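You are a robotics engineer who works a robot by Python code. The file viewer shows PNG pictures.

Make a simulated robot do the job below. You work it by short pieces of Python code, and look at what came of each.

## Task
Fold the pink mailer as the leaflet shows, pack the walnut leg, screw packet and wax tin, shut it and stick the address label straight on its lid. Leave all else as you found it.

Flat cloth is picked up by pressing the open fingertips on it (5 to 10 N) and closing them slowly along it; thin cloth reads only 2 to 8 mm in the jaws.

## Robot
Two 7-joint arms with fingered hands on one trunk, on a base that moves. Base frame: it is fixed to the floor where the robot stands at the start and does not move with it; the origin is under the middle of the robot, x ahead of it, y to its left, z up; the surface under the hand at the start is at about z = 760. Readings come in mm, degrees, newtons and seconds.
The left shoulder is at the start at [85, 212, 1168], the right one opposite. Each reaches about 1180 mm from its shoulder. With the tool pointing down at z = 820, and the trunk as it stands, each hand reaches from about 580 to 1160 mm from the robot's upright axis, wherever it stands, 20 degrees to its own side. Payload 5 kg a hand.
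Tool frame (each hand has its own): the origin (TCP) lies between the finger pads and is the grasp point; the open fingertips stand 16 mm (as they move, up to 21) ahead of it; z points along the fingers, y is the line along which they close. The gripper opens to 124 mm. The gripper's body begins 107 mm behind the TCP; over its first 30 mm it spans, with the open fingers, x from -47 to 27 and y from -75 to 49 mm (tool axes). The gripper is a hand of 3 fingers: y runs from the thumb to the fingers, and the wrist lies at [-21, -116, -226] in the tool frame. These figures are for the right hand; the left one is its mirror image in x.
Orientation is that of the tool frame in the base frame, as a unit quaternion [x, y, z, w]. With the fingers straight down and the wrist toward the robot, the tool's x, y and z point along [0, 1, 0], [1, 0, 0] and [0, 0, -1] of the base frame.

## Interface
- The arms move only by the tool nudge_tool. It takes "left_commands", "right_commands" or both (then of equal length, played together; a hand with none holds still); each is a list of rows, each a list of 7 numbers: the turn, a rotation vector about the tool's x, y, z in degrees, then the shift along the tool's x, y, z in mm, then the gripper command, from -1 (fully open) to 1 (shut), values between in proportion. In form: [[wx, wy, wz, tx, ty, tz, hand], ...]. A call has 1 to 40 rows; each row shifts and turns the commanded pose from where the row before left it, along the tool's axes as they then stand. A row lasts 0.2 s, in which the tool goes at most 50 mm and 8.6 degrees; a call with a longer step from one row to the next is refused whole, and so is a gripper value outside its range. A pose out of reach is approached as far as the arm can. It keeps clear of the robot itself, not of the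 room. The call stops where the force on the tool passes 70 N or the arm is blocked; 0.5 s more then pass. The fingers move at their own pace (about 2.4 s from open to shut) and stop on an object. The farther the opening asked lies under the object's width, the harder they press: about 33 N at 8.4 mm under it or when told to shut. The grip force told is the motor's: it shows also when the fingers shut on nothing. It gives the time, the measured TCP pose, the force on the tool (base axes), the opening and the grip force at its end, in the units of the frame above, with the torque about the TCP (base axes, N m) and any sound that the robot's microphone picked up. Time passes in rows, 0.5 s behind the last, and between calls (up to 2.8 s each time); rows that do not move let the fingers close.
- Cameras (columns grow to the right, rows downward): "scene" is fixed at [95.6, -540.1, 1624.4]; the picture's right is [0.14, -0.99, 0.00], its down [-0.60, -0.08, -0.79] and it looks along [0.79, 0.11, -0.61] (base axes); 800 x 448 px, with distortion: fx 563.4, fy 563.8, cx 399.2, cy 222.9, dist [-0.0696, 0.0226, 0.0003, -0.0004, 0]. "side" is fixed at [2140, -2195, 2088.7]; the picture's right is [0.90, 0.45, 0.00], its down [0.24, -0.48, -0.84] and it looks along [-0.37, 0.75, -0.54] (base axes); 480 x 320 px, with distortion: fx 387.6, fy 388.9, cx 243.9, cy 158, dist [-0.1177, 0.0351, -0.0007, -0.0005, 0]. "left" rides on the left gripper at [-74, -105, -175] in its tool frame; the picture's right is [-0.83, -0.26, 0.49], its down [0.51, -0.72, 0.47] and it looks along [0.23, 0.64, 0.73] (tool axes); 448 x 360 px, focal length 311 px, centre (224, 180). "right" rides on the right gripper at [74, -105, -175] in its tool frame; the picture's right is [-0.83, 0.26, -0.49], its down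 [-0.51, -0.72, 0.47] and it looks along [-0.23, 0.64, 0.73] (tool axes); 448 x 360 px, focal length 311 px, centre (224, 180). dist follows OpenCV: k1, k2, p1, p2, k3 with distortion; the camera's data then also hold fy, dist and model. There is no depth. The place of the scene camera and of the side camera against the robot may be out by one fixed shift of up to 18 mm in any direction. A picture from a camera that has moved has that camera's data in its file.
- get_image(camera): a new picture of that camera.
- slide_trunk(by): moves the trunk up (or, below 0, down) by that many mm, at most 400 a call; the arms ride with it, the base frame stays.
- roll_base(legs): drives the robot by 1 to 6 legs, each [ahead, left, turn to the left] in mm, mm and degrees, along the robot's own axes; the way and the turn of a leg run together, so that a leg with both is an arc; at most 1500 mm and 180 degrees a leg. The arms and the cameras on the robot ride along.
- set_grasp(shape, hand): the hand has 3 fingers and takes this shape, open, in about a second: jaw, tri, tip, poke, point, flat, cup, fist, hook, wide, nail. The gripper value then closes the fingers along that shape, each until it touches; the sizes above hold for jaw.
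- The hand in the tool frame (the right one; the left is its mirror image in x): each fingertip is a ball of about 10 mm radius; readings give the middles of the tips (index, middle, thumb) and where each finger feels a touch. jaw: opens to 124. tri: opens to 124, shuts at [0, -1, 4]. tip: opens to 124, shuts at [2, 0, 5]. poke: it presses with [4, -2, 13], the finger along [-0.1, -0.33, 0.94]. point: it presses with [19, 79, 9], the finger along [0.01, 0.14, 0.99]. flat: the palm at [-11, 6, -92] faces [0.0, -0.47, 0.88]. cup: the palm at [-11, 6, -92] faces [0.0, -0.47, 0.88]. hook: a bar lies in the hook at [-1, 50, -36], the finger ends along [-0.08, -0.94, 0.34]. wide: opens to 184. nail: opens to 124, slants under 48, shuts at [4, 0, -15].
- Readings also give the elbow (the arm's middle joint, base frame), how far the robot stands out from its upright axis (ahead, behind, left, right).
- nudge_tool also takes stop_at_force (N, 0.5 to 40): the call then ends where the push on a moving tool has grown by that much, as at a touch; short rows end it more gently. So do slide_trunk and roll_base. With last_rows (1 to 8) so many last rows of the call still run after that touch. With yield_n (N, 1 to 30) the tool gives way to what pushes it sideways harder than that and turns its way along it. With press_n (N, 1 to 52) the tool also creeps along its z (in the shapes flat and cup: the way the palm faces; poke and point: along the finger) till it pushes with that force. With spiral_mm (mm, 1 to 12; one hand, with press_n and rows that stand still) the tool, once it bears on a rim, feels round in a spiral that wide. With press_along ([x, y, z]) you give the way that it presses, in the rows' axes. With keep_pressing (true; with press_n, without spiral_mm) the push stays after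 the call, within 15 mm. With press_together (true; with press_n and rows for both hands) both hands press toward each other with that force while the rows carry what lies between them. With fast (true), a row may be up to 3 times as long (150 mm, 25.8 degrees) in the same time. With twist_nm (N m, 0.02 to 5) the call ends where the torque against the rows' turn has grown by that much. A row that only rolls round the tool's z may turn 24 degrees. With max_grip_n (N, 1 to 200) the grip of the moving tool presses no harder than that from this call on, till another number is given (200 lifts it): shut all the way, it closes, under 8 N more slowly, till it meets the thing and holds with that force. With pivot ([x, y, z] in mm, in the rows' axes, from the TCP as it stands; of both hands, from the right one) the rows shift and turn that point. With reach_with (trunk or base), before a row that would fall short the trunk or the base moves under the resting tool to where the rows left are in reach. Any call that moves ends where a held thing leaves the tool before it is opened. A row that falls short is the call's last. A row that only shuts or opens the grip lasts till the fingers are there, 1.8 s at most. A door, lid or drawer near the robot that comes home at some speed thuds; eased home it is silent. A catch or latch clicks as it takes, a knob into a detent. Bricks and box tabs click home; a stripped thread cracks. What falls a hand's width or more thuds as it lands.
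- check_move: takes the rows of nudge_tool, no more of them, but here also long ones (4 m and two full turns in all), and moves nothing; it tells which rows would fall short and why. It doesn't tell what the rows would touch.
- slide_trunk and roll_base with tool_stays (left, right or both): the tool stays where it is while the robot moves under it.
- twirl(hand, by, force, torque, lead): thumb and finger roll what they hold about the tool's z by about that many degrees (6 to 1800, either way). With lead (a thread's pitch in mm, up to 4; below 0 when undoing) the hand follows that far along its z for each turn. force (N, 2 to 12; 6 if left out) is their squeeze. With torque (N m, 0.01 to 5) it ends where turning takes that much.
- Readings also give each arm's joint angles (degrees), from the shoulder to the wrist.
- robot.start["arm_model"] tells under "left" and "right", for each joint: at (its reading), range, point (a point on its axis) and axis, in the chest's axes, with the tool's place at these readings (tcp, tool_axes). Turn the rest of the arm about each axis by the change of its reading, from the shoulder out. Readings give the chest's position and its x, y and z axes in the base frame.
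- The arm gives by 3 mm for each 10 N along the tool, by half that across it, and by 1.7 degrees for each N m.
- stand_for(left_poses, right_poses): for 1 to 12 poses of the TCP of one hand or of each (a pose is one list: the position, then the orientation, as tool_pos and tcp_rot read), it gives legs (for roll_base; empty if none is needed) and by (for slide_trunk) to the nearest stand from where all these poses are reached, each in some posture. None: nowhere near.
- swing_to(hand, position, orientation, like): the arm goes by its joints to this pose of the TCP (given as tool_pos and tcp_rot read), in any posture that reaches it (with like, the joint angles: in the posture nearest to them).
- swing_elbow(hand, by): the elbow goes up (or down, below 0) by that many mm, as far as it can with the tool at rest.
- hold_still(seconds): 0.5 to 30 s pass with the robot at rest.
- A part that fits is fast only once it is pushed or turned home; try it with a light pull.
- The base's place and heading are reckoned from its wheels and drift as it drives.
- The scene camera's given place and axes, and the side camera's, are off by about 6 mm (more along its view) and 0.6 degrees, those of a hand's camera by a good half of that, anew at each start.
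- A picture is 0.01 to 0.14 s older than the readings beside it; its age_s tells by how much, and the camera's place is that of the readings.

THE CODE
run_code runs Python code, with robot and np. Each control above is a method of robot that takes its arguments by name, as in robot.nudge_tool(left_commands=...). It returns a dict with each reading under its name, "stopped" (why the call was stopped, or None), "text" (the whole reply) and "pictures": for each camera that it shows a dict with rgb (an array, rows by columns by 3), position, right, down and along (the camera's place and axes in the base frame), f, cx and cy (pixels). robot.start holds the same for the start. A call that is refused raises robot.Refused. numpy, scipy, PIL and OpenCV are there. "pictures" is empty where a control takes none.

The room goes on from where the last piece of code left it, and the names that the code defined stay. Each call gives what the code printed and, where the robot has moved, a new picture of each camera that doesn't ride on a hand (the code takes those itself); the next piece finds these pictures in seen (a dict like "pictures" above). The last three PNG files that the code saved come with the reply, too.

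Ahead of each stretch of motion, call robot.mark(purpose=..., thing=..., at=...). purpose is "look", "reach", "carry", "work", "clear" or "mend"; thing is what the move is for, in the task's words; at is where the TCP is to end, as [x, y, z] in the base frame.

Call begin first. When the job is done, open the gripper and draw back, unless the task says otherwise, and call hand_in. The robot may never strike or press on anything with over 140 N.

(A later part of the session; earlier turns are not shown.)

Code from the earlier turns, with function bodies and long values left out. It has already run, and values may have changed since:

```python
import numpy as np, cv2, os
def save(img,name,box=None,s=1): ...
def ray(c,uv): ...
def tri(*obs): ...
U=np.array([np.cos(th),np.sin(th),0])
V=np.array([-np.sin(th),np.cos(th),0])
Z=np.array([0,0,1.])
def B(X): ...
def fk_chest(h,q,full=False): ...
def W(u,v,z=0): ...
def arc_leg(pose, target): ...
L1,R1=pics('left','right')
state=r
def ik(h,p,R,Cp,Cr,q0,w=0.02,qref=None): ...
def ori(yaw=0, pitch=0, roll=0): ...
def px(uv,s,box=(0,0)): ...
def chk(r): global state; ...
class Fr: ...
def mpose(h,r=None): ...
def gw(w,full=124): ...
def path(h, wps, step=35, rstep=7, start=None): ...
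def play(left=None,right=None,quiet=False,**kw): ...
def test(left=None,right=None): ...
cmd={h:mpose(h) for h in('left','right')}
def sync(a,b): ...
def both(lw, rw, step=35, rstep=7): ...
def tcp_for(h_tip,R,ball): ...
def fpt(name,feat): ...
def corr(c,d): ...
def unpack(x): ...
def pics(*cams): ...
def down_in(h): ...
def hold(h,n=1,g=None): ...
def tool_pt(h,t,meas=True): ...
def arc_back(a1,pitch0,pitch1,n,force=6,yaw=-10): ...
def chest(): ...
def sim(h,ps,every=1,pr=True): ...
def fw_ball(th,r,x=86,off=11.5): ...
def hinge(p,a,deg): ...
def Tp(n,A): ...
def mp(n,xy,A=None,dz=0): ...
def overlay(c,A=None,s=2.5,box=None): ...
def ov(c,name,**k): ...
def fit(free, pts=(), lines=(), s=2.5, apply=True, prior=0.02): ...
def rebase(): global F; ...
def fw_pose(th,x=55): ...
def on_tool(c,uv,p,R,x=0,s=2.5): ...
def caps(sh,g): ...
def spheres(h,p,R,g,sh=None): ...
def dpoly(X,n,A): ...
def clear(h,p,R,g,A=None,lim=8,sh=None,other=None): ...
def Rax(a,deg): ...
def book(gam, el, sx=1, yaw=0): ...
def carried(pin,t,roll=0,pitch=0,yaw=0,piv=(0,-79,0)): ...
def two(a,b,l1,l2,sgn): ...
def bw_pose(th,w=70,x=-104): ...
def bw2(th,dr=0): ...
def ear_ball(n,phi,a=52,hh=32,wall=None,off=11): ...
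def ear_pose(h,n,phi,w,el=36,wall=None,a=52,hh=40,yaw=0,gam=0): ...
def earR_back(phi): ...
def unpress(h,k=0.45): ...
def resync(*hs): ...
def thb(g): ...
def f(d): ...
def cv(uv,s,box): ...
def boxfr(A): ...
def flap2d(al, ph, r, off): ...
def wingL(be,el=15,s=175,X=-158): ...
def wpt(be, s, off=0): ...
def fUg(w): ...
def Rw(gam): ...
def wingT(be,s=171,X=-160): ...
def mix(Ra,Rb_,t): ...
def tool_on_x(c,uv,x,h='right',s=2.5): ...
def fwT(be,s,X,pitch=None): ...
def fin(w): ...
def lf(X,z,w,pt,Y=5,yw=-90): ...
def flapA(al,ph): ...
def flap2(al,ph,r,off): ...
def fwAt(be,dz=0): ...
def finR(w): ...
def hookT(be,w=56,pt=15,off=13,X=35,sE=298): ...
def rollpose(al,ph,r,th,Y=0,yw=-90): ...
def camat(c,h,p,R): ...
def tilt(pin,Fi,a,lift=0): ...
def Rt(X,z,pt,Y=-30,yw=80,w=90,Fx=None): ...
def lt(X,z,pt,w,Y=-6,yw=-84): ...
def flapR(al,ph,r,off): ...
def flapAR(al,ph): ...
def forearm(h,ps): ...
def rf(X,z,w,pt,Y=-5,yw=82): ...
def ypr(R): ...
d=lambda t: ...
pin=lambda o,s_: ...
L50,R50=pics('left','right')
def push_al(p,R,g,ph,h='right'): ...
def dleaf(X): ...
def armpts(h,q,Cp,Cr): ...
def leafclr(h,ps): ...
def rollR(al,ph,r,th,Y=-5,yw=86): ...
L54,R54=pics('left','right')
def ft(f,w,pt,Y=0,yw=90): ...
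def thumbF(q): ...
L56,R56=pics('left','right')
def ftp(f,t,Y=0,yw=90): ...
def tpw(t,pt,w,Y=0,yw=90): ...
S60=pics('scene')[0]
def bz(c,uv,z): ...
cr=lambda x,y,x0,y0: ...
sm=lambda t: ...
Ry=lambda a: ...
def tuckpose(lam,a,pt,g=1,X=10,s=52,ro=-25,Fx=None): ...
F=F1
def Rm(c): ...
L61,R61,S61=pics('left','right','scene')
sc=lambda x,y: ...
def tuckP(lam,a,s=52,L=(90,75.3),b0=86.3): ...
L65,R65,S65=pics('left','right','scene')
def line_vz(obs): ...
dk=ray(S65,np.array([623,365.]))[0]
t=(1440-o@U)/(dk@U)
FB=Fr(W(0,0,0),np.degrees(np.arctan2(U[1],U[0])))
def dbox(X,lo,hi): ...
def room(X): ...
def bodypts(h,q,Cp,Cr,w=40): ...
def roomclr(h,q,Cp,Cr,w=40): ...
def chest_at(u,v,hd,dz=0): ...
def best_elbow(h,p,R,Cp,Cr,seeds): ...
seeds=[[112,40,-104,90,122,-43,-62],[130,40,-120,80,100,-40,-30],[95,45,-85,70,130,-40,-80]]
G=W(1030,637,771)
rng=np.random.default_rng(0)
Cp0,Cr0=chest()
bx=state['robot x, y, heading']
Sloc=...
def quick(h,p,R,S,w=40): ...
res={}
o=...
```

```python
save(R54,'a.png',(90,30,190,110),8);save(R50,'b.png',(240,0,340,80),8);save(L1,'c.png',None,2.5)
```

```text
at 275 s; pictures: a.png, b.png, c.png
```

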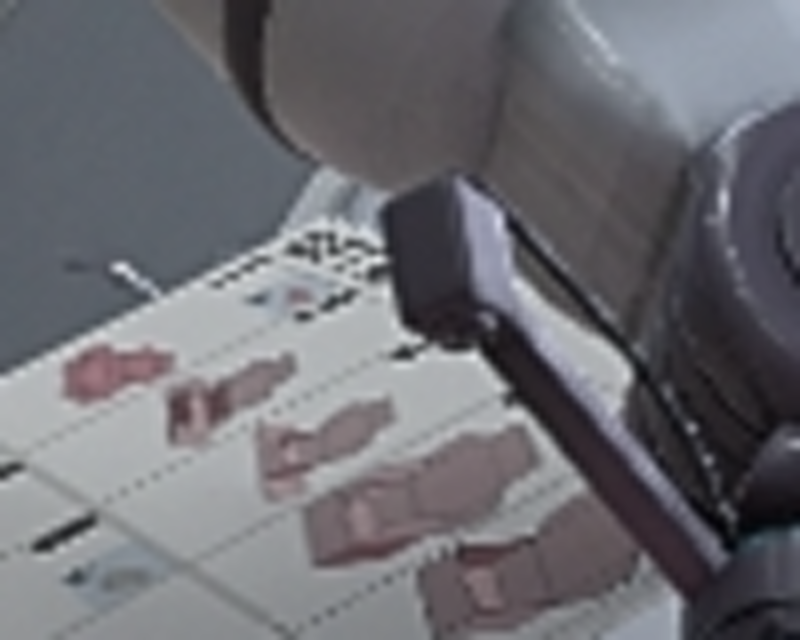

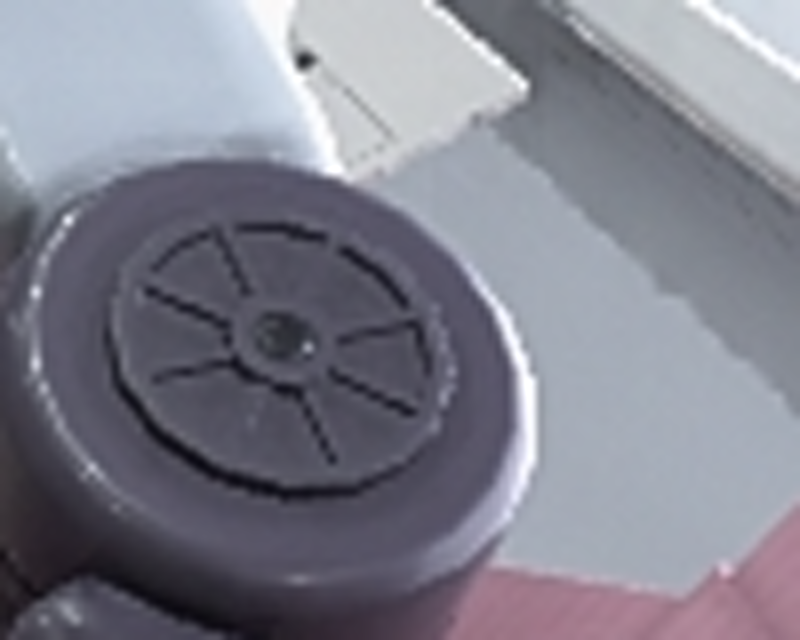

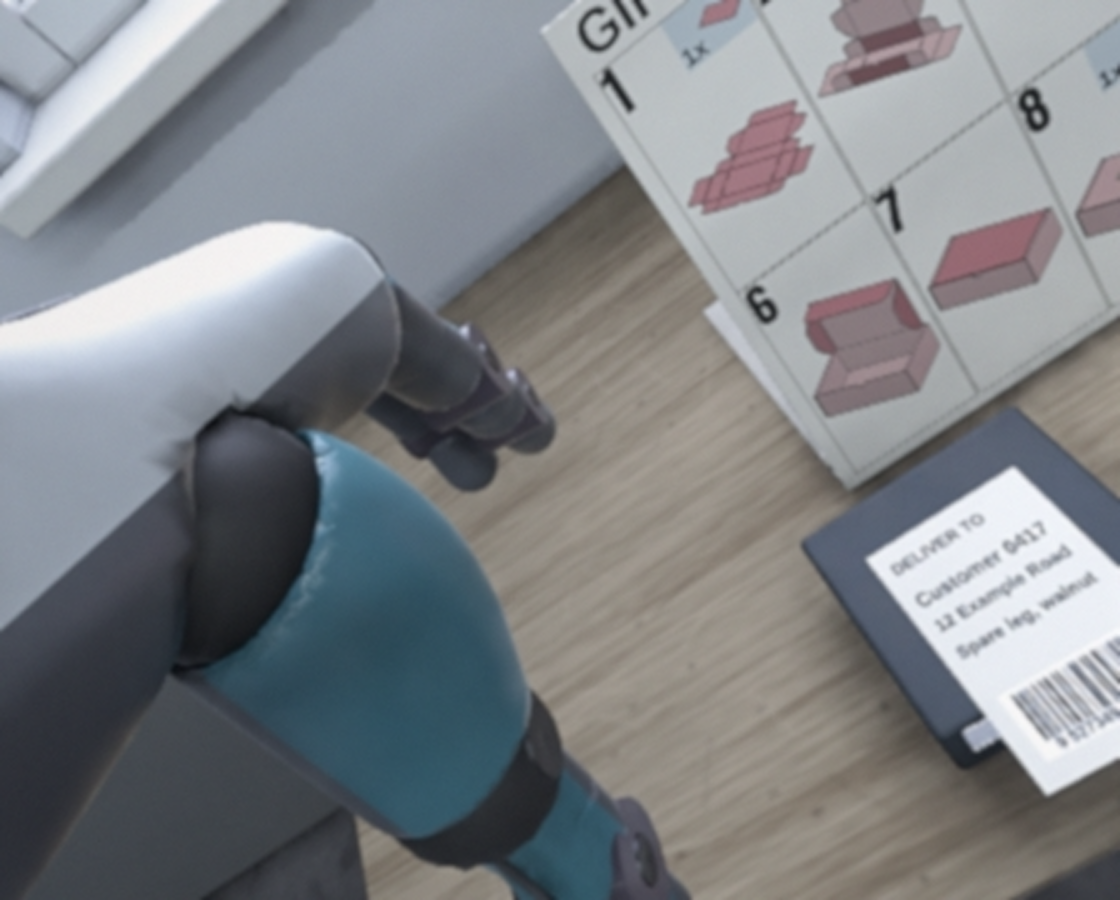

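```python
X,e_=tri((S60,px((536,395),2.3)),(R54,(90+325/8-.5,30+217/8-.5)));print('TL',B(X).round(),np.round(e_,1))
X,e_=tri((S60,px((536,395),2.3)),(R54,(90+325/8-.5,30+217/8-.5)),(L1,px((541,30),2.5)));print('TL',B(X).round(),np.round(e_,1))
X,e_=tri((S60,px((868,236),2.3)),(R50,(240+530/8-.5,88/8-.5)));print('TR',B(X).round(),np.round(e_,1))
print('L1: leaf BL, plate, wall foot',bz(L1,[px((850,490),2.5),px((705,312),2.5),px((440,305),2.5),px((620,168),2.5)],760))
out=[]
for i in range(7000):
    u=rng.uniform(450,1100);v=rng.uniform(-400,-240);hd=rng.uniform(15,65);dz=rng.choice([0,0,120])
    yw=-47+rng.uniform(-20,8);pt=rng.uniform(-5,10);ro=rng.uniform(-20,10)
    S=W(u,v,dz)+Rax((0,0,1),hd)@Sloc['left'];b=quick('left',W(1028,640,771),FB.R@ori(yw,pt)@Ry(ro),S)
    if b: out.append((b[0],np.round([u,v,hd,dz,yw,pt,ro]).astype(int).tolist(),b[1:]))
out.sort(key=lambda o:-o[0])
for o in out[:10]: print(o)
print()
for o in [o for o in out if o[1][0]>850 and o[1][3]==0][:10]: print(o)
print()
for o in [o for o in out if o[1][0]>950][:6]: print(o)
```

```text
TL [ 859.  429. 1030.] [2.4 2.4]
TL [ 863.  428. 1028.] [5.  2.3 4.2]
TR [1281.  435. 1025.] [0. 0.]
L1: leaf BL, plate, wall foot [[869. 277. 760.]
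 [868. 469. 760.]
 [672. 690. 760.]
 [889. 687. 760.]]
(29, [608, -296, 17, 0, -67, 9, 2], (-20, 46, [522.0, 339.0, 1016.0], [884.0, 591.0, 976.0]))
(29, [633, -267, 27, 0, -59, 8, -4], (0, 38, [519.0, 368.0, 1084.0], [885.0, 595.0, 977.0]))
(29, [686, -281, 31, 0, -53, 10, -10], (20, 27, [544.0, 357.0, 1146.0], [871.0, 596.0, 967.0]))
(29, [755, -244, 24, 0, -55, 8, -8], (0, 37, [505.0, 384.0, 1080.0], [877.0, 598.0, 972.0]))
(28, [615, -289, 33, 0, -61, 10, -6], (-20, 45, [554.0, 305.0, 1036.0], [874.0, 604.0, 971.0]))
(28, [540, -247, 28, 0, -55, 7, -4], (-20, 46, [517.0, 354.0, 1030.0], [889.0, 589.0, 978.0]))
(27, [624, -250, 17, 0, -58, 8, -5], (0, 38, [498.0, 408.0, 1084.0], [884.0, 598.0, 977.0]))
(27, [815, -258, 35, 0, -66, 9, 0], (-20, 49, [543.0, 315.0, 1002.0], [883.0, 598.0, 976.0]))
(27, [757, -251, 35, 0, -66, 9, 0], (-40, 59, [560.0, 299.0, 937.0], [884.0, 598.0, 977.0]))
(27, [766, -253, 25, 0, -58, 8, -6], (0, 38, [515.0, 375.0, 1082.0], [881.0, 599.0, 976.0]))

(25, [865, -258, 26, 0, -54, 6, -7], (-20, 53, [550.0, 312.0, 993.0], [886.0, 599.0, 979.0]))
(23, [872, -260, 24, 0, -44, 9, -12], (-20, 49, [538.0, 298.0, 984.0], [877.0, 582.0, 968.0]))
(22, [873, -265, 42, 0, -48, 8, -15], (-40, 60, [600.0, 251.0, 935.0], [868.0, 601.0, 966.0]))
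(22, [882, -252, 39, 0, -50, 5, -11], (-20, 53, [565.0, 298.0, 1002.0], [884.0, 604.0, 978.0]))
(21, [933, -252, 42, 0, -48, 10, -13], (-20, 48, [567.0, 266.0, 992.0], [869.0, 589.0, 963.0]))
(21, [924, -253, 29, 0, -54, 7, -12], (20, 30, [575.0, 349.0, 1169.0], [872.0, 612.0, 971.0]))
(21, [869, -276, 15, 0, -49, 9, -16], (-40, 62, [594.0, 258.0, 904.0], [861.0, 607.0, 961.0]))
(21, [859, -246, 35, 0, -62, 10, 1], (-20, 49, [540.0, 308.0, 993.0], [884.0, 586.0, 975.0]))
(21, [874, -315, 22, 0, -57, 8, -10], (-20, 54, [589.0, 276.0, 1004.0], [875.0, 613.0, 973.0]))
(20, [934, -261, 19, 0, -46, 6, -15], (-20, 53, [570.0, 279.0, 984.0], [875.0, 601.0, 971.0]))

(20, [972, -241, 53, 0, -55, 9, -14], (20, 36, [613.0, 301.0, 1150.0], [864.0, 615.0, 965.0]))
(19, [1030, -263, 42, 0, -59, 10, -12], (0, 47, [618.0, 269.0, 1077.0], [863.0, 621.0, 964.0]))
(19, [1048, -256, 29, 120, -57, -1, 2], (60, 13, [784.0, 376.0, 1360.0], [926.0, 590.0, 999.0]))
(18, [1058, -271, 23, 120, -64, 6, -1], (60, 24, [777.0, 367.0, 1339.0], [891.0, 603.0, 983.0]))
(18, [1005, -259, 20, 0, -64, -3, 6], (60, 13, [765.0, 371.0, 1349.0], [935.0, 590.0, 1003.0]))
(18, [1053, -248, 22, 120, -58, 1, 0], (60, 14, [778.0, 391.0, 1363.0], [913.0, 595.0, 994.0]))
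at 275 s; pictures: none, as the robot has not moved
```

```python
for nm,uvs,z in(('packet top',[(941,566),(980,575),(958,622),(914,610)],778),('packet bottom',[(957,632),(914,620)],760),('tin top',[(1038,510),(1064,525),(1038,541),(1013,525)],778),('label',[(779,643),(873,707),(811,761),(714,692)],848),('disp top',[(778,622),(863,677),(677,694)],845)):
    print(nm,bz(S60,[px(u_,2.3) for u_ in uvs],z).tolist())
save(S60,'a.png',(380,205,480,285),10);save(R56,'b.png',(0,0,90,125),8);save(R50,'c.png',(100,0,170,80),10)
```

```text
packet top [[1149.0, 219.0, 778.0], [1164.0, 181.0, 778.0], [1095.0, 153.0, 778.0], [1081.0, 196.0, 778.0]]
packet bottom [[1099.0, 157.0, 760.0], [1085.0, 200.0, 760.0]]
tin top [[1289.0, 201.0, 778.0], [1286.0, 164.0, 778.0], [1246.0, 169.0, 778.0], [1251.0, 205.0, 778.0]]
label [[912.0, 205.0, 848.0], [909.0, 93.0, 848.0], [834.0, 91.0, 848.0], [835.0, 204.0, 848.0]]
disp top [[932.0, 228.0, 845.0], [931.0, 125.0, 845.0], [815.0, 228.0, 845.0]]
at 275 s; pictures: a.png, b.png, c.png
```

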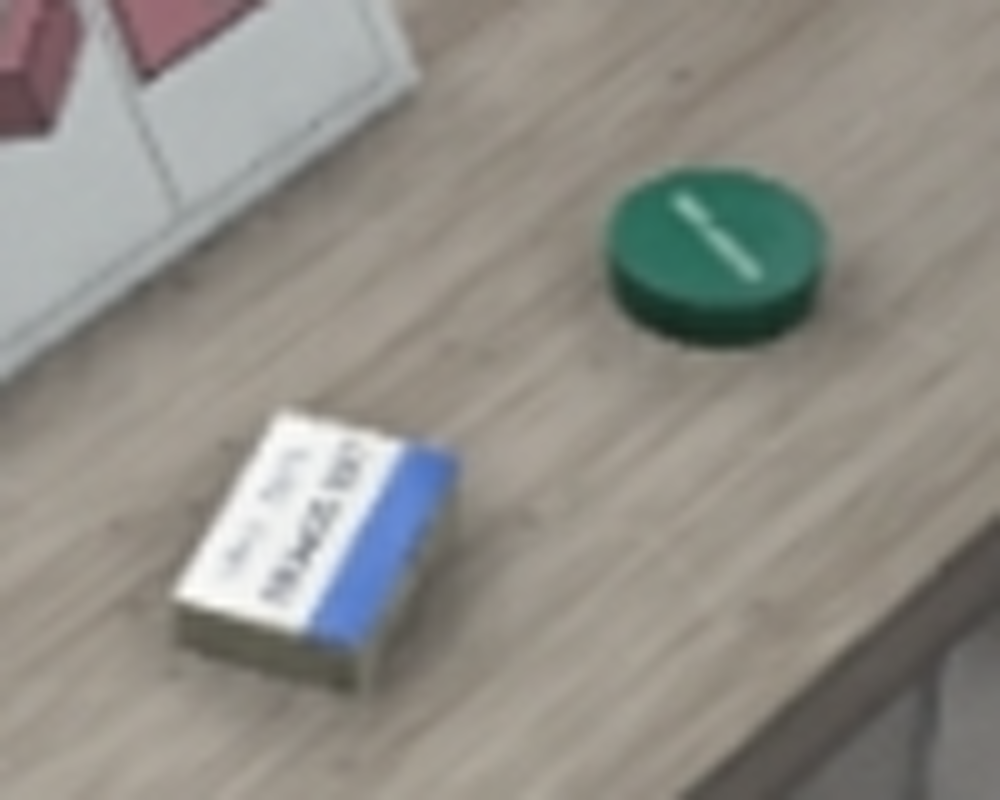

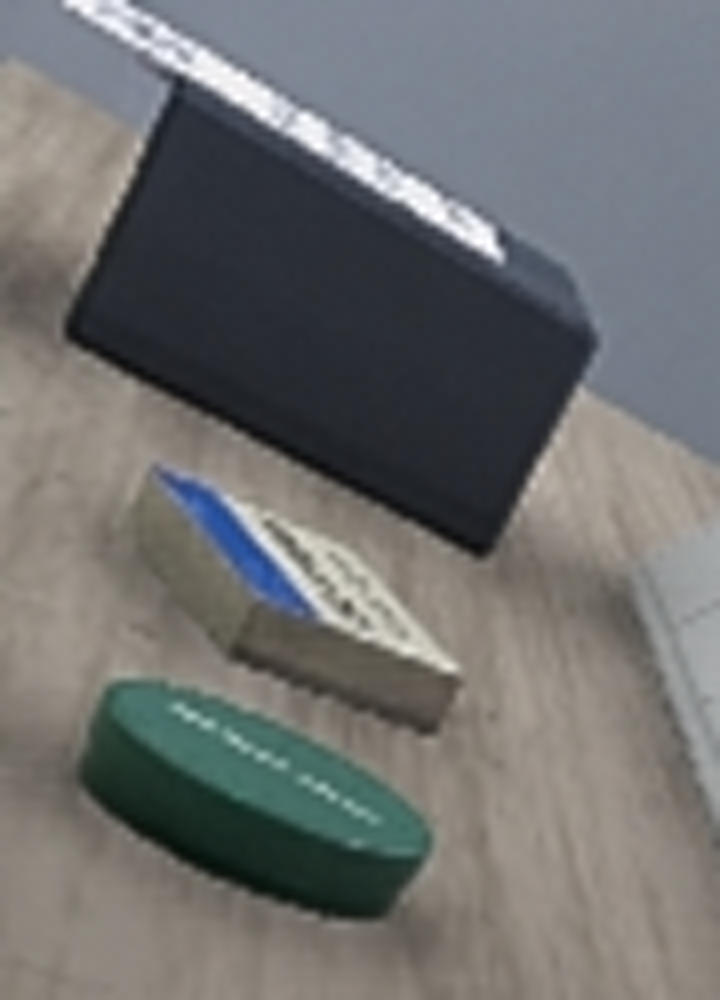

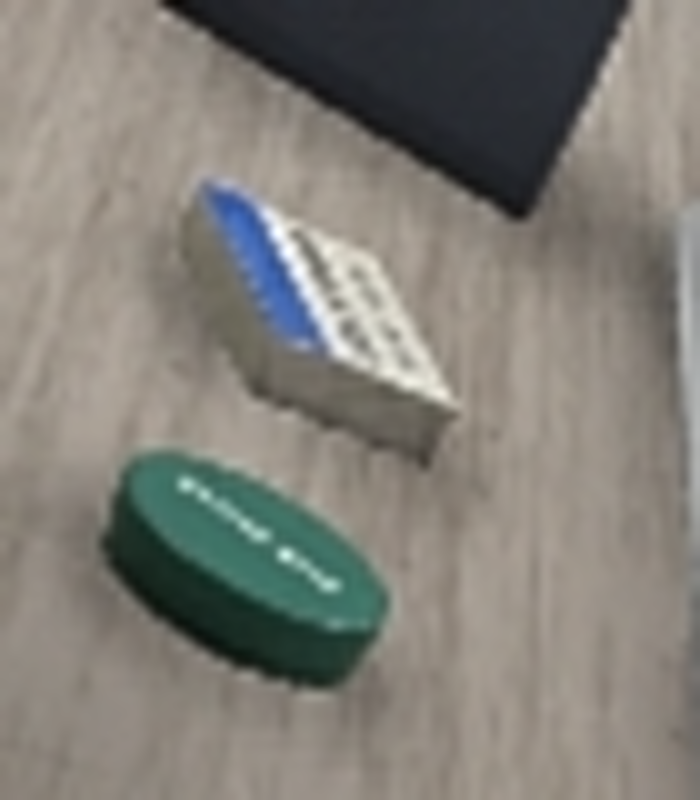

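```python
def room(X):
    X=B(np.atleast_2d(X));a=np.array([286,760.]);b=np.array([435,1030.])
    t=np.clip((X[:,1:]-a)@(b-a)/((b-a)@(b-a)),0,1);db=np.linalg.norm(X[:,1:]-a-t[:,None]*(b-a),axis=1)
    leaf=np.hypot(np.maximum(np.maximum(X[:,0]-1285,860-X[:,0]),0),db)
    return dict(leaf=leaf,gus=dbox(X,(1065,380,760),(1085,470,930)),sill=dbox(X,(0,658,1040),(2600,900,1074)),wall=703-X[:,1],bench=dbox(X,(480,85,700),(3000,720,760)),disp=dbox(X,(810,88,760),(945,250,852)))
def simroom(h,ps,q0,Cp,Cr,every=3,w=40,pr=True):
    q=np.array(q0,float);mn={}
    for i,(p,R,g) in enumerate(ps):
        q,ep,er=ik(h,p,R,Cp,Cr,q);c=roomclr(h,q,Cp,Cr,w)
        for k in c: mn[k]=min(mn.get(k,999),c[k])
        if pr and(i%every==0 or i==len(ps)-1): print('  ',i,B(p).round().tolist(),q.round().astype(int).tolist(),round(ep,1),'elbow',B(Cp+Cr@fk_chest(h,q,True)[2][3]).round().tolist(),{k:v for k,v in c.items() if v<70})
    return q,mn
def move_pose(q,src,dst):  # pose fixed on the robot: from base pose src (x,y,hd) to dst
    Rz=Rax((0,0,1),dst[2]-src[2]);return (np.r_[dst[:2],0]+Rz@(q[0]-np.r_[src[:2],0]),Rz@q[1],q[2])
def bpose(u,v,hd): return np.r_[W(u,v)[:2],hd]
cur=np.array(state['robot x, y, heading'])
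def trip(u,v,hd,yw,pt,ro,pr=False):
    P2=bpose(u,v,hd);Rg=FB.R@ori(yw,pt)@Ry(ro)
    TL2=(W(715,330,985),FB.R@ori(yw+8,pt+15)@Ry(ro),gw(48));TL1=move_pose(TL2,P2,cur)
    mid=(F.w((-110,-90,250)),mix(cmd['left'][1],TL1[1],0.4),gw(48))
    pa=path('left',[mid,TL1],step=38,rstep=8);q,m1=simroom('left',pa,state['left_joint angles'],*chest(),pr=pr)
    pb=path('left',[(W(770,500,915),FB.R@ori(yw,pt+10)@Ry(ro)),(W(850,585,860),Rg),(W(950,615,825),Rg),(W(1028,640,805),Rg),(W(1028,640,771),Rg)],step=40,start=TL2)
    q,m2=simroom('left',pb,q,*chest_at(u,v,hd),pr=pr);print((u,v,hd,yw,pt,ro),q.round().astype(int).tolist(),m2);return pa,pb,P2,TL1,TL2
for a in((850,-270,35,-55,7,-7),(800,-270,35,-55,7,-7),(750,-270,35,-55,7,-7),(750,-270,45,-55,7,-7),(800,-270,28,-55,7,-7),(800,-270,35,-52,8,-12),(700,-280,40,-52,8,-12)): trip(*a)
```

```text
(850, -270, 35, -55, 7, -7) [-53, 146, 46, 74, -36, 12, 149] {'leaf': 34, 'gus': 95, 'sill': 6, 'wall': 9, 'bench': 50, 'disp': 222}
(800, -270, 35, -55, 7, -7) [95, 36, -75, 70, 80, -39, -2] {'leaf': 34, 'gus': 95, 'sill': 6, 'wall': 9, 'bench': 50, 'disp': 214}
(750, -270, 35, -55, 7, -7) [106, 31, -95, 66, 90, -30, 1] {'leaf': 34, 'gus': 95, 'sill': 6, 'wall': 9, 'bench': 50, 'disp': 222}
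(750, -270, 45, -55, 7, -7) [113, 14, -110, 56, 113, -25, -12] {'leaf': 34, 'gus': 95, 'sill': 6, 'wall': 9, 'bench': 50, 'disp': 222}
(800, -270, 28, -55, 7, -7) [-48, 146, 34, 76, 0, 7, 122] {'leaf': 34, 'gus': 95, 'sill': 6, 'wall': 9, 'bench': 50, 'disp': 222}
(800, -270, 35, -52, 8, -12) [83, 31, -51, 69, 71, -49, -6] {'leaf': 41, 'gus': 104, 'sill': 5, 'wall': 4, 'bench': 50, 'disp': 183}
(700, -280, 40, -52, 8, -12) [111, 16, -106, 52, 116, -26, -11] {'leaf': 41, 'gus': 104, 'sill': 5, 'wall': 4, 'bench': 50, 'disp': 223}
at 275 s; pictures: none, as the robot has not moved
```

```python
_=trip(780,-270,38,-55,7,-7,True)
```

```text
0 [1556.0, 265.0, 1007.0] [95, 58, -100, 128, -66, -65, 125] 0.0 elbow [1017.0, -50.0, 1078.0] {}
   3 [1479.0, 206.0, 1012.0] [103, 76, -101, 141, -47, -46, 119] 0.0 elbow [938.0, -162.0, 1152.0] {}
   6 [1414.0, 164.0, 996.0] [112, 90, -100, 143, 3, -24, 84] 0.7 elbow [909.0, -260.0, 1192.0] {}
   8 [1371.0, 136.0, 985.0] [112, 94, -92, 141, 57, -27, 38] 0.0 elbow [905.0, -296.0, 1201.0] {}
   0 [726.0, 364.0, 971.0] [112, 89, -92, 136, 61, -27, 33] 0.0 elbow [168.0, 67.0, 1196.0] {}
   3 [759.0, 466.0, 929.0] [112, 77, -94, 118, 80, -25, 11] 0.0 elbow [222.0, 159.0, 1180.0] {}
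   6 [810.0, 543.0, 888.0] [112, 63, -94, 102, 89, -30, 3] 0.0 elbow [298.0, 238.0, 1164.0] {}
   9 [883.0, 595.0, 848.0] [111, 50, -95, 88, 90, -34, 2] 0.0 elbow [391.0, 297.0, 1148.0] {'leaf': 40, 'sill': 40, 'wall': 54}
   12 [976.0, 623.0, 818.0] [109, 38, -95, 77, 90, -33, 2] 0.0 elbow [483.0, 329.0, 1127.0] {'leaf': 56, 'sill': 17, 'wall': 25}
   15 [1028.0, 640.0, 771.0] [106, 30, -94, 66, 92, -31, -2] 0.0 elbow [548.0, 336.0, 1096.0] {'leaf': 41, 'sill': 27, 'wall': 9, 'bench': 50}
(780, -270, 38, -55, 7, -7) [106, 30, -94, 66, 92, -31, -2] {'leaf': 34, 'gus': 95, 'sill': 6, 'wall': 9, 'bench': 50, 'disp': 222}
at 275 s; pictures: none, as the robot has not moved
```

```python
P2=bpose(780,-270,38);P2a=bpose(810,-400,39);Rg=FB.R@ori(-55,7)@Ry(-5)
TL2=(W(715,430,950),FB.R@ori(-50,20)@Ry(-5),gw(44));TL1=move_pose(TL2,P2,cur)
mid=(F.w((-120,-45,228)),mix(cmd['left'][1],TL1[1],0.45),gw(44))
pa=path('left',[mid,TL1],step=38,rstep=7.5);ql,m1=simroom('left',pa,state['left_joint angles'],*chest());print(m1)
for q in pa[:6]: print(clear('left',*q,None,20),end='')
pb=path('left',[(W(790,525,890),FB.R@ori(-55,14)@Ry(-5)),(W(860,580,845),Rg),(W(950,597,812),Rg),(W(1010,614,802),Rg),(W(1036,630,798),Rg),(W(1036,630,772),Rg)],step=40,start=TL2)
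q_,m2=simroom('left',pb,ql,*chest_at(780,-270,38));print(m2)
TR2=(W(1124,185,880),FB.R@ori(21,4),gw(66));TR1=move_pose(TR2,P2,cur)
pr_=F.l(cmd['right'][0])
pra=path('right',[(F.w((pr_[0],pr_[1],105)),cmd['right'][1],gw(38)),(F.w((165,-70,125)),mix(cmd['right'][1],TR1[1],0.4),gw(66)),TR1],step=32,rstep=7.5)
qr,m3=simroom('right',pra,state['right_joint angles'],*chest());print(m3)
for q in pra: print(clear('right',*q,None,10),end='')
print(len(pa),len(pra));test(pa,pra)
for t in np.linspace(0,1,6):
    bp=cur+(P2a-cur)*t;ub=B(np.r_[bp[:2],0]);C=chest_at(ub[0],ub[1],bp[2]);print(ub.round(),{k:v for k,v in roomclr('left',ql,*C).items() if v<120},{k:v for k,v in roomclr('right',qr,*C,66).items() if v<120})
```

```text
0 [1554.0, 277.0, 1002.0] [96, 58, -100, 126, -65, -64, 126] 0.0 elbow [1017.0, -49.0, 1081.0] {}
   3 [1471.0, 251.0, 990.0] [106, 74, -102, 134, -44, -39, 120] 0.0 elbow [945.0, -146.0, 1156.0] {}
   6 [1395.0, 240.0, 966.0] [128, 83, -116, 131, 8, -18, 80] 0.0 elbow [921.0, -205.0, 1201.0] {}
   8 [1345.0, 233.0, 950.0] [144, 84, -127, 126, 69, -22, 23] 0.0 elbow [918.0, -218.0, 1215.0] {}
{'leaf': 142, 'gus': 255, 'sill': 378, 'wall': 422, 'bench': 125, 'disp': 199}
{}{}{}{}{}{}   0 [734.0, 454.0, 935.0] [142, 78, -127, 122, 71, -20, 23] 0.0 elbow [210.0, 141.0, 1230.0] {}
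   3 [790.0, 525.0, 890.0] [137, 63, -127, 107, 89, -16, 8] 0.0 elbow [294.0, 233.0, 1251.0] {}
   6 [860.0, 580.0, 845.0] [130, 49, -124, 93, 98, -20, 4] 0.0 elbow [394.0, 300.0, 1243.0] {'leaf': 48, 'sill': 59}
   9 [950.0, 597.0, 812.0] [126, 38, -124, 84, 96, -17, 11] 0.0 elbow [483.0, 335.0, 1227.0] {'leaf': 33, 'sill': 50, 'wall': 54}
   12 [1036.0, 630.0, 798.0] [120, 28, -118, 71, 102, -20, 5] 0.0 elbow [568.0, 349.0, 1190.0] {'leaf': 26, 'sill': 23, 'wall': 21}
   13 [1036.0, 630.0, 772.0] [118, 27, -117, 69, 102, -19, 3] 0.0 elbow [573.0, 349.0, 1173.0] {'leaf': 23, 'sill': 37, 'wall': 21, 'bench': 52}
{'leaf': 23, 'gus': 78, 'sill': 23, 'wall': 21, 'bench': 52, 'disp': 227}
   0 [1718.0, 287.0, 815.0] [103, 42, -86, 91, 109, -56, -55] 0.0 elbow [2128.0, -30.0, 1097.0] {}
   3 [1730.0, 264.0, 874.0] [107, 48, -86, 100, 106, -54, -43] 0.0 elbow [2162.0, -56.0, 1128.0] {}
   6 [1765.0, 194.0, 886.0] [108, 60, -88, 118, 87, -45, -10] 0.0 elbow [2222.0, -137.0, 1147.0] {}
   9 [1794.0, 124.0, 881.0] [103, 70, -87, 133, 62, -46, 24] 0.0 elbow [2256.0, -213.0, 1148.0] {}
   10 [1803.0, 101.0, 880.0] [101, 73, -87, 138, 54, -48, 34] 0.0 elbow [2263.0, -237.0, 1149.0] {}
{'leaf': 368, 'gus': 572, 'sill': 292, 'wall': 337, 'bench': 92, 'disp': 707}
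{}{}{}{}{}{}{}{}{}{}{}9 11
check(11 rows): every row is in reach
left fingertips at the last pose, as now bent (base frame): [[1285.0, -526.0, 953.0], [1277.0, -503.0, 950.0], [1238.0, -536.0, 935.0]]
right fingertips at the last pose, as now bent (base frame): [[1565.0, -856.0, 876.0], [1588.0, -854.0, 876.0], [1577.0, -911.0, 873.0]]
[1588. -427.    0.] {} {}
[1432. -422.    0.] {'leaf': 113} {}
[1277. -416.    0.] {'leaf': 100, 'gus': 108} {}
[1121. -411.    0.] {'leaf': 89, 'gus': 118} {}
[ 966. -405.    0.] {'leaf': 80} {}
[ 810. -400.    0.] {} {}
at 275 s; pictures: scene, side
```

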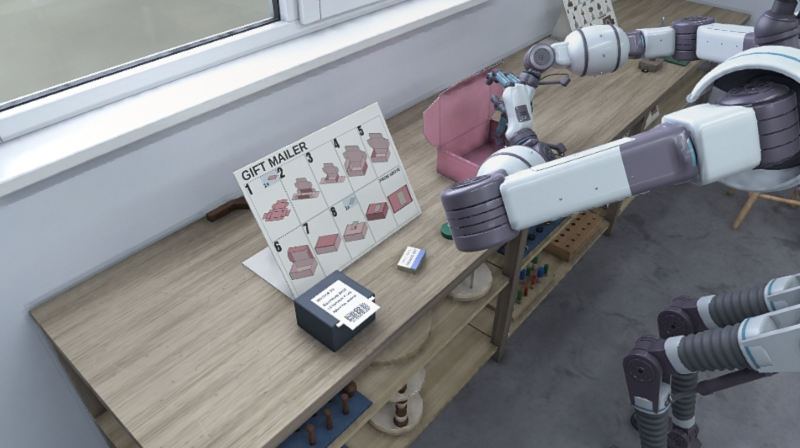

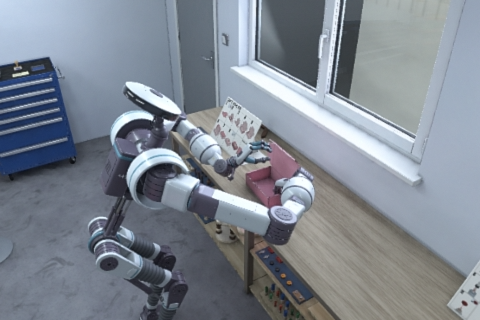

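```python
robot.mark(purpose='reach',thing='walnut leg',at=list(map(float,TL1[0])))
r=play(pa,pra)
print(B(np.array(r['left_elbow'])).round(),B(np.array(r['right_elbow'])).round(),r['stands out'])
L66,R66,S66=pics('left','right','scene');ov(R66,'a.png',s=2.5);ov(L66,'b.png',s=2.5);ov(S66,'c.png',s=4,box=(370,30,640,230))
```

```text
left pos [-244.3  -69.5  185. ] cmd [-245.2  -67.6  188. ] rot err 0.6 F [-0.   0.7  0.6] w 42.2 gf 0.0 q [146, 84, -131, 126, 68, -20, 25]
right pos [ 216.  -183.7  116.5] cmd [ 217.1 -184.   118. ] rot err 0.3 F [-0.5  0.2  0.3] w 63.2 gf 0.0 q [102, 73, -88, 137, 53, -48, 35]
[ 918. -220. 1219.] [2262. -234. 1155.] [711.0, 271.0, 769.0, 735.0]
at 278 s; pictures: scene, side, a.png, b.png, c.png
```

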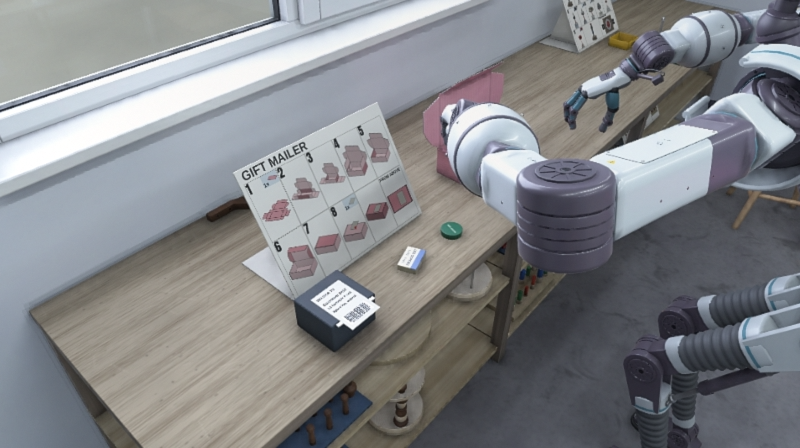

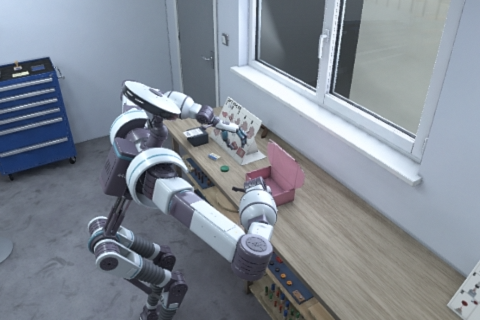

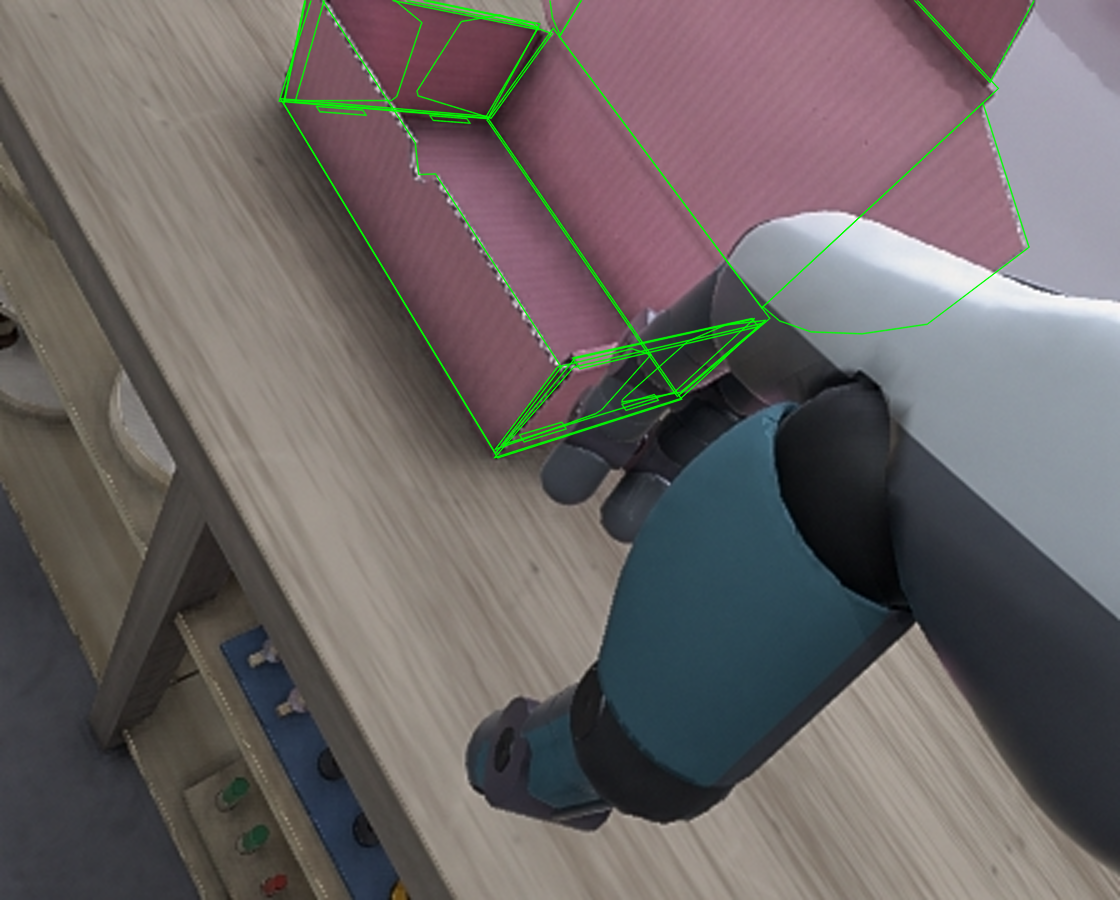

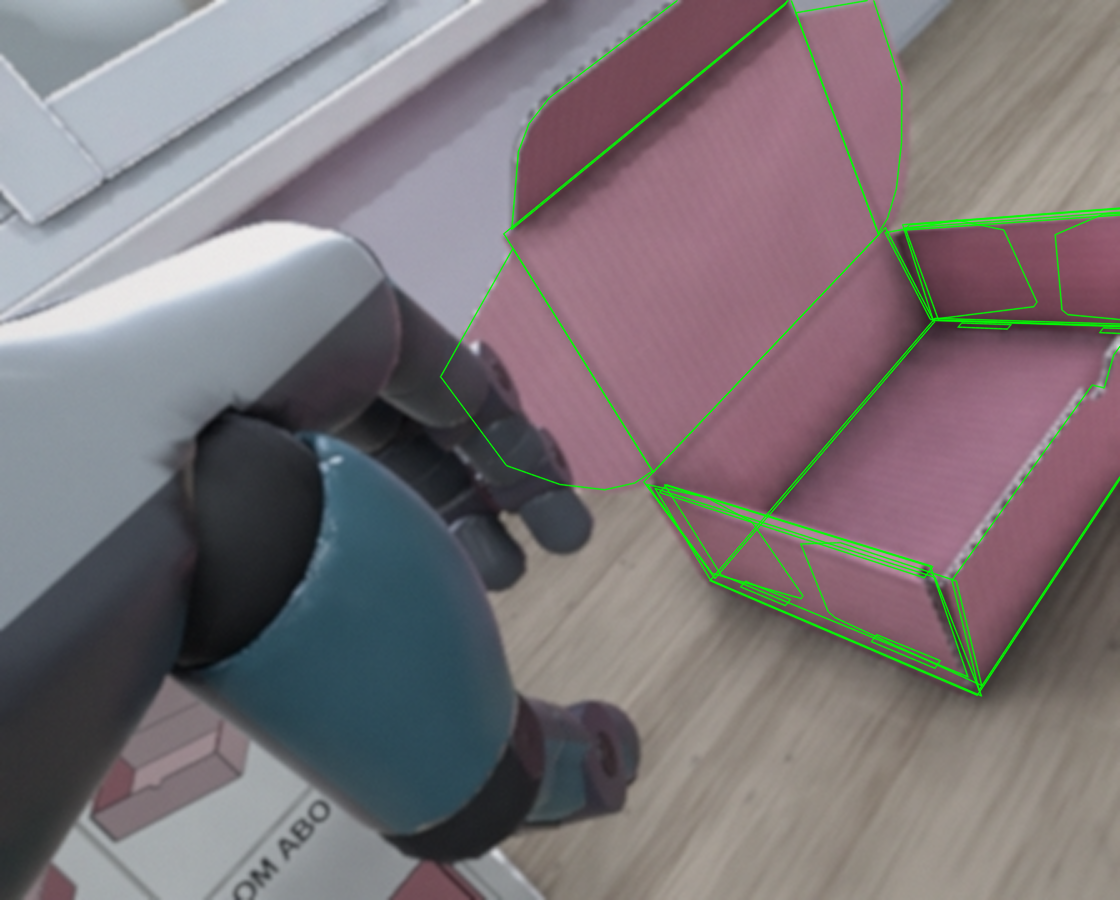

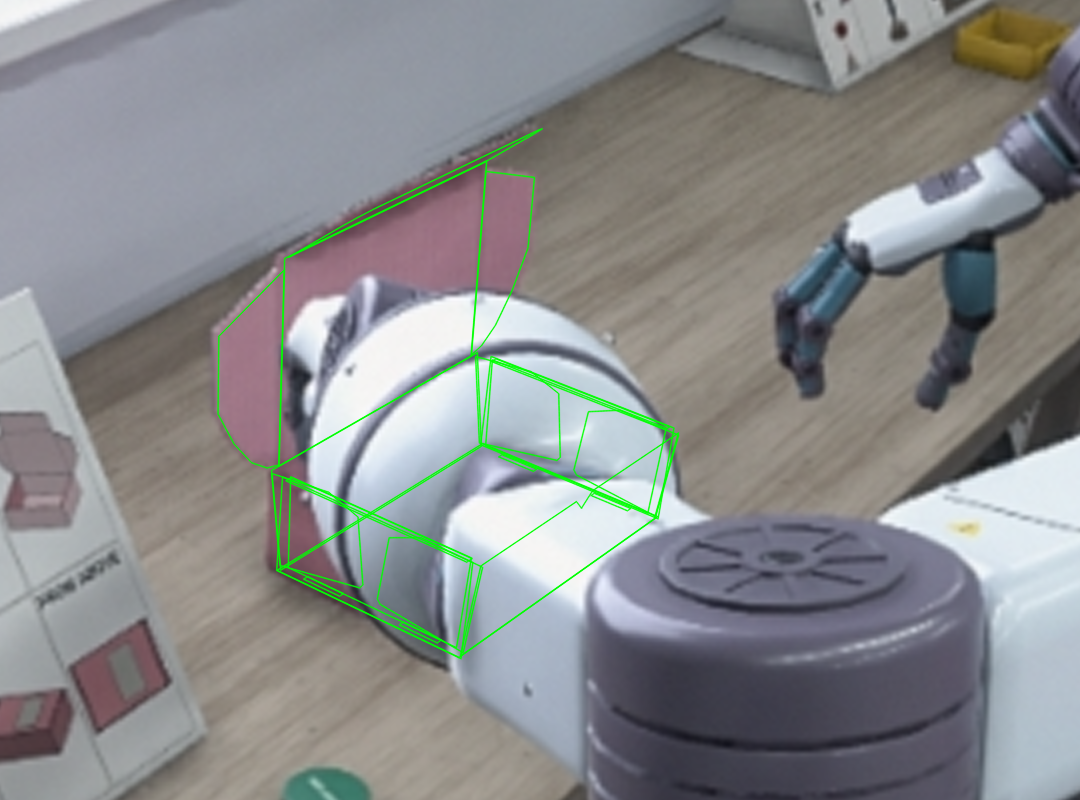

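```python
cur=np.array(state['robot x, y, heading']);legs=[arc_leg(cur,P2a),arc_leg(P2a,P2)];print(np.round(legs,1))
robot.mark(purpose='reach',thing='walnut leg',at=list(map(float,TL2[0])))
r=chk(robot.roll_base(legs=legs))
for h in('left','right'): cmd[h]=mpose(h,r)
print(r['robot x, y, heading'],B(np.r_[r['robot x, y, heading'][:2],0]).round(),B(cmd['left'][0]).round(),B(cmd['right'][0]).round())
L67,R67,S67=pics('left','right','scene');save(L67,'a.png',None,2.5);save(R67,'b.png',None,2.5)
```

```text
[[-129.6  769.4  -13.9]
 [ 113.2   70.7   -1. ]]
[502.7, -651.4, 38.0] [ 774. -279.    0.] [712. 423. 946.] [1119.  179.  878.]
at 287 s; pictures: scene, side, a.png, b.png
```

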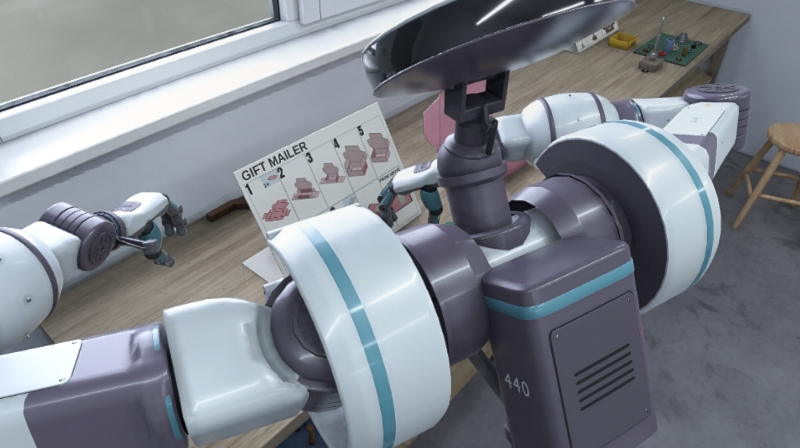

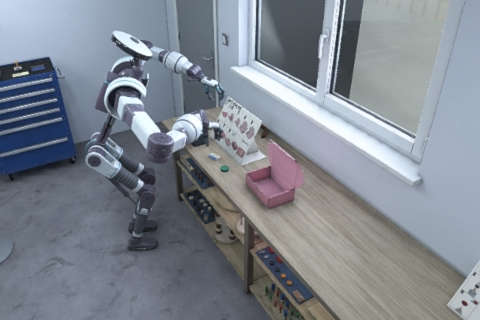

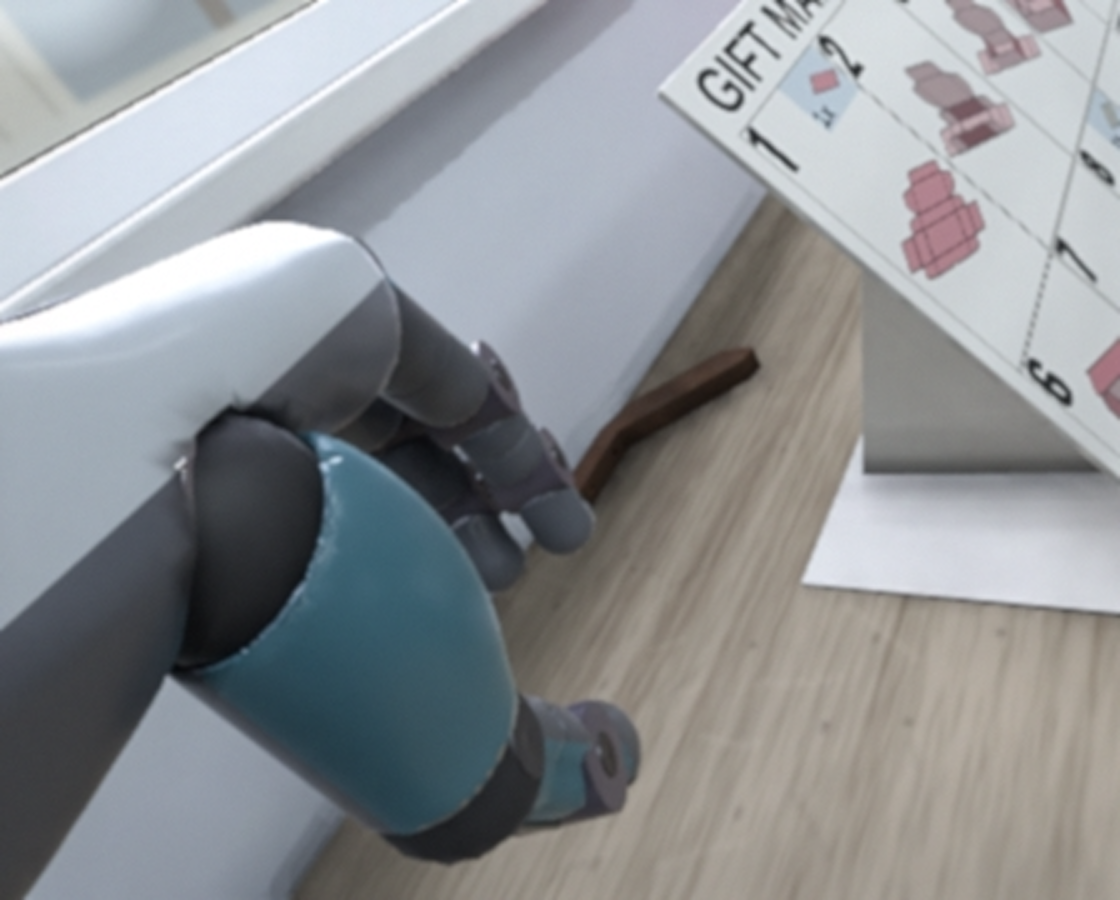

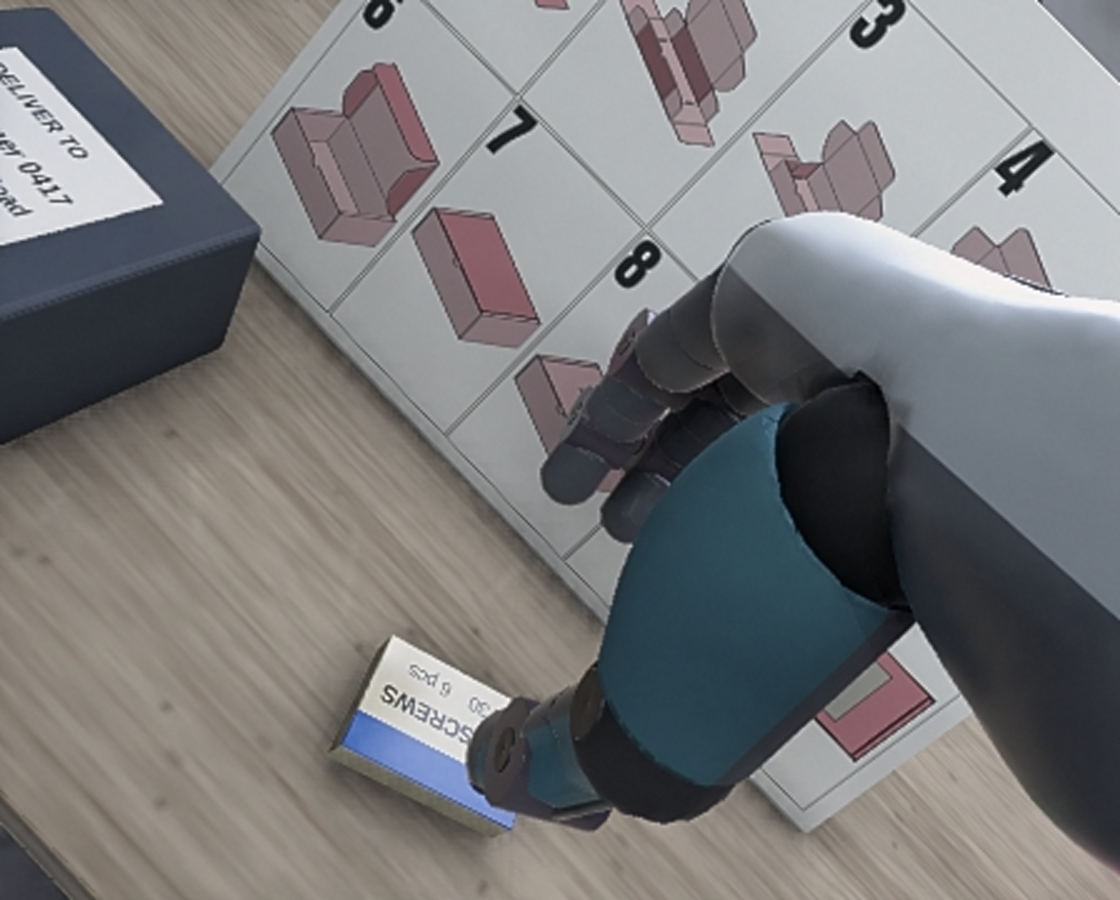

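```python
P=lambda *a:[px(u_,2.5) for u_ in a]
print('plate corner, edge',bz(L67,P((803,583),(1110,612),(860,440)),761).tolist())
print('wall foot',bz(L67,P((770,195),(660,365),(300,893)),760).tolist())
print('leaf BR, bottom edge',bz(R67,P((808,832),(260,265)),760).tolist())
X,e_=tri((S60,px((536,395),2.3)),(L67,px((659,92),2.5)));print('TL',B(X).round(),np.round(e_,1))
print('packet top',bz(R67,P((393,635),(341,743),(513,827)),775).tolist(),'bottom',bz(R67,P((329,756),(497,838)),760).tolist())
save(L67,'a.png',(215,125,315,215),10);save(R67,'b.png',(120,240,220,345),9)
```

```text
plate corner, edge [[871.0, 473.0, 761.0], [871.0, 337.0, 761.0], [984.0, 474.0, 761.0]]
wall foot [[1388.0, 685.0, 760.0], [1093.0, 681.0, 760.0], [626.0, 688.0, 760.0]]
leaf BR, bottom edge [[1293.0, 283.0, 760.0], [918.0, 280.0, 760.0]]
TL [ 861.  428. 1028.] [4.3 4.3]
packet top [[1092.0, 189.0, 775.0], [1106.0, 148.0, 775.0], [1171.0, 172.0, 775.0]] bottom [[1107.0, 148.0, 760.0], [1173.0, 172.0, 760.0]]
at 287 s; pictures: a.png, b.png
```

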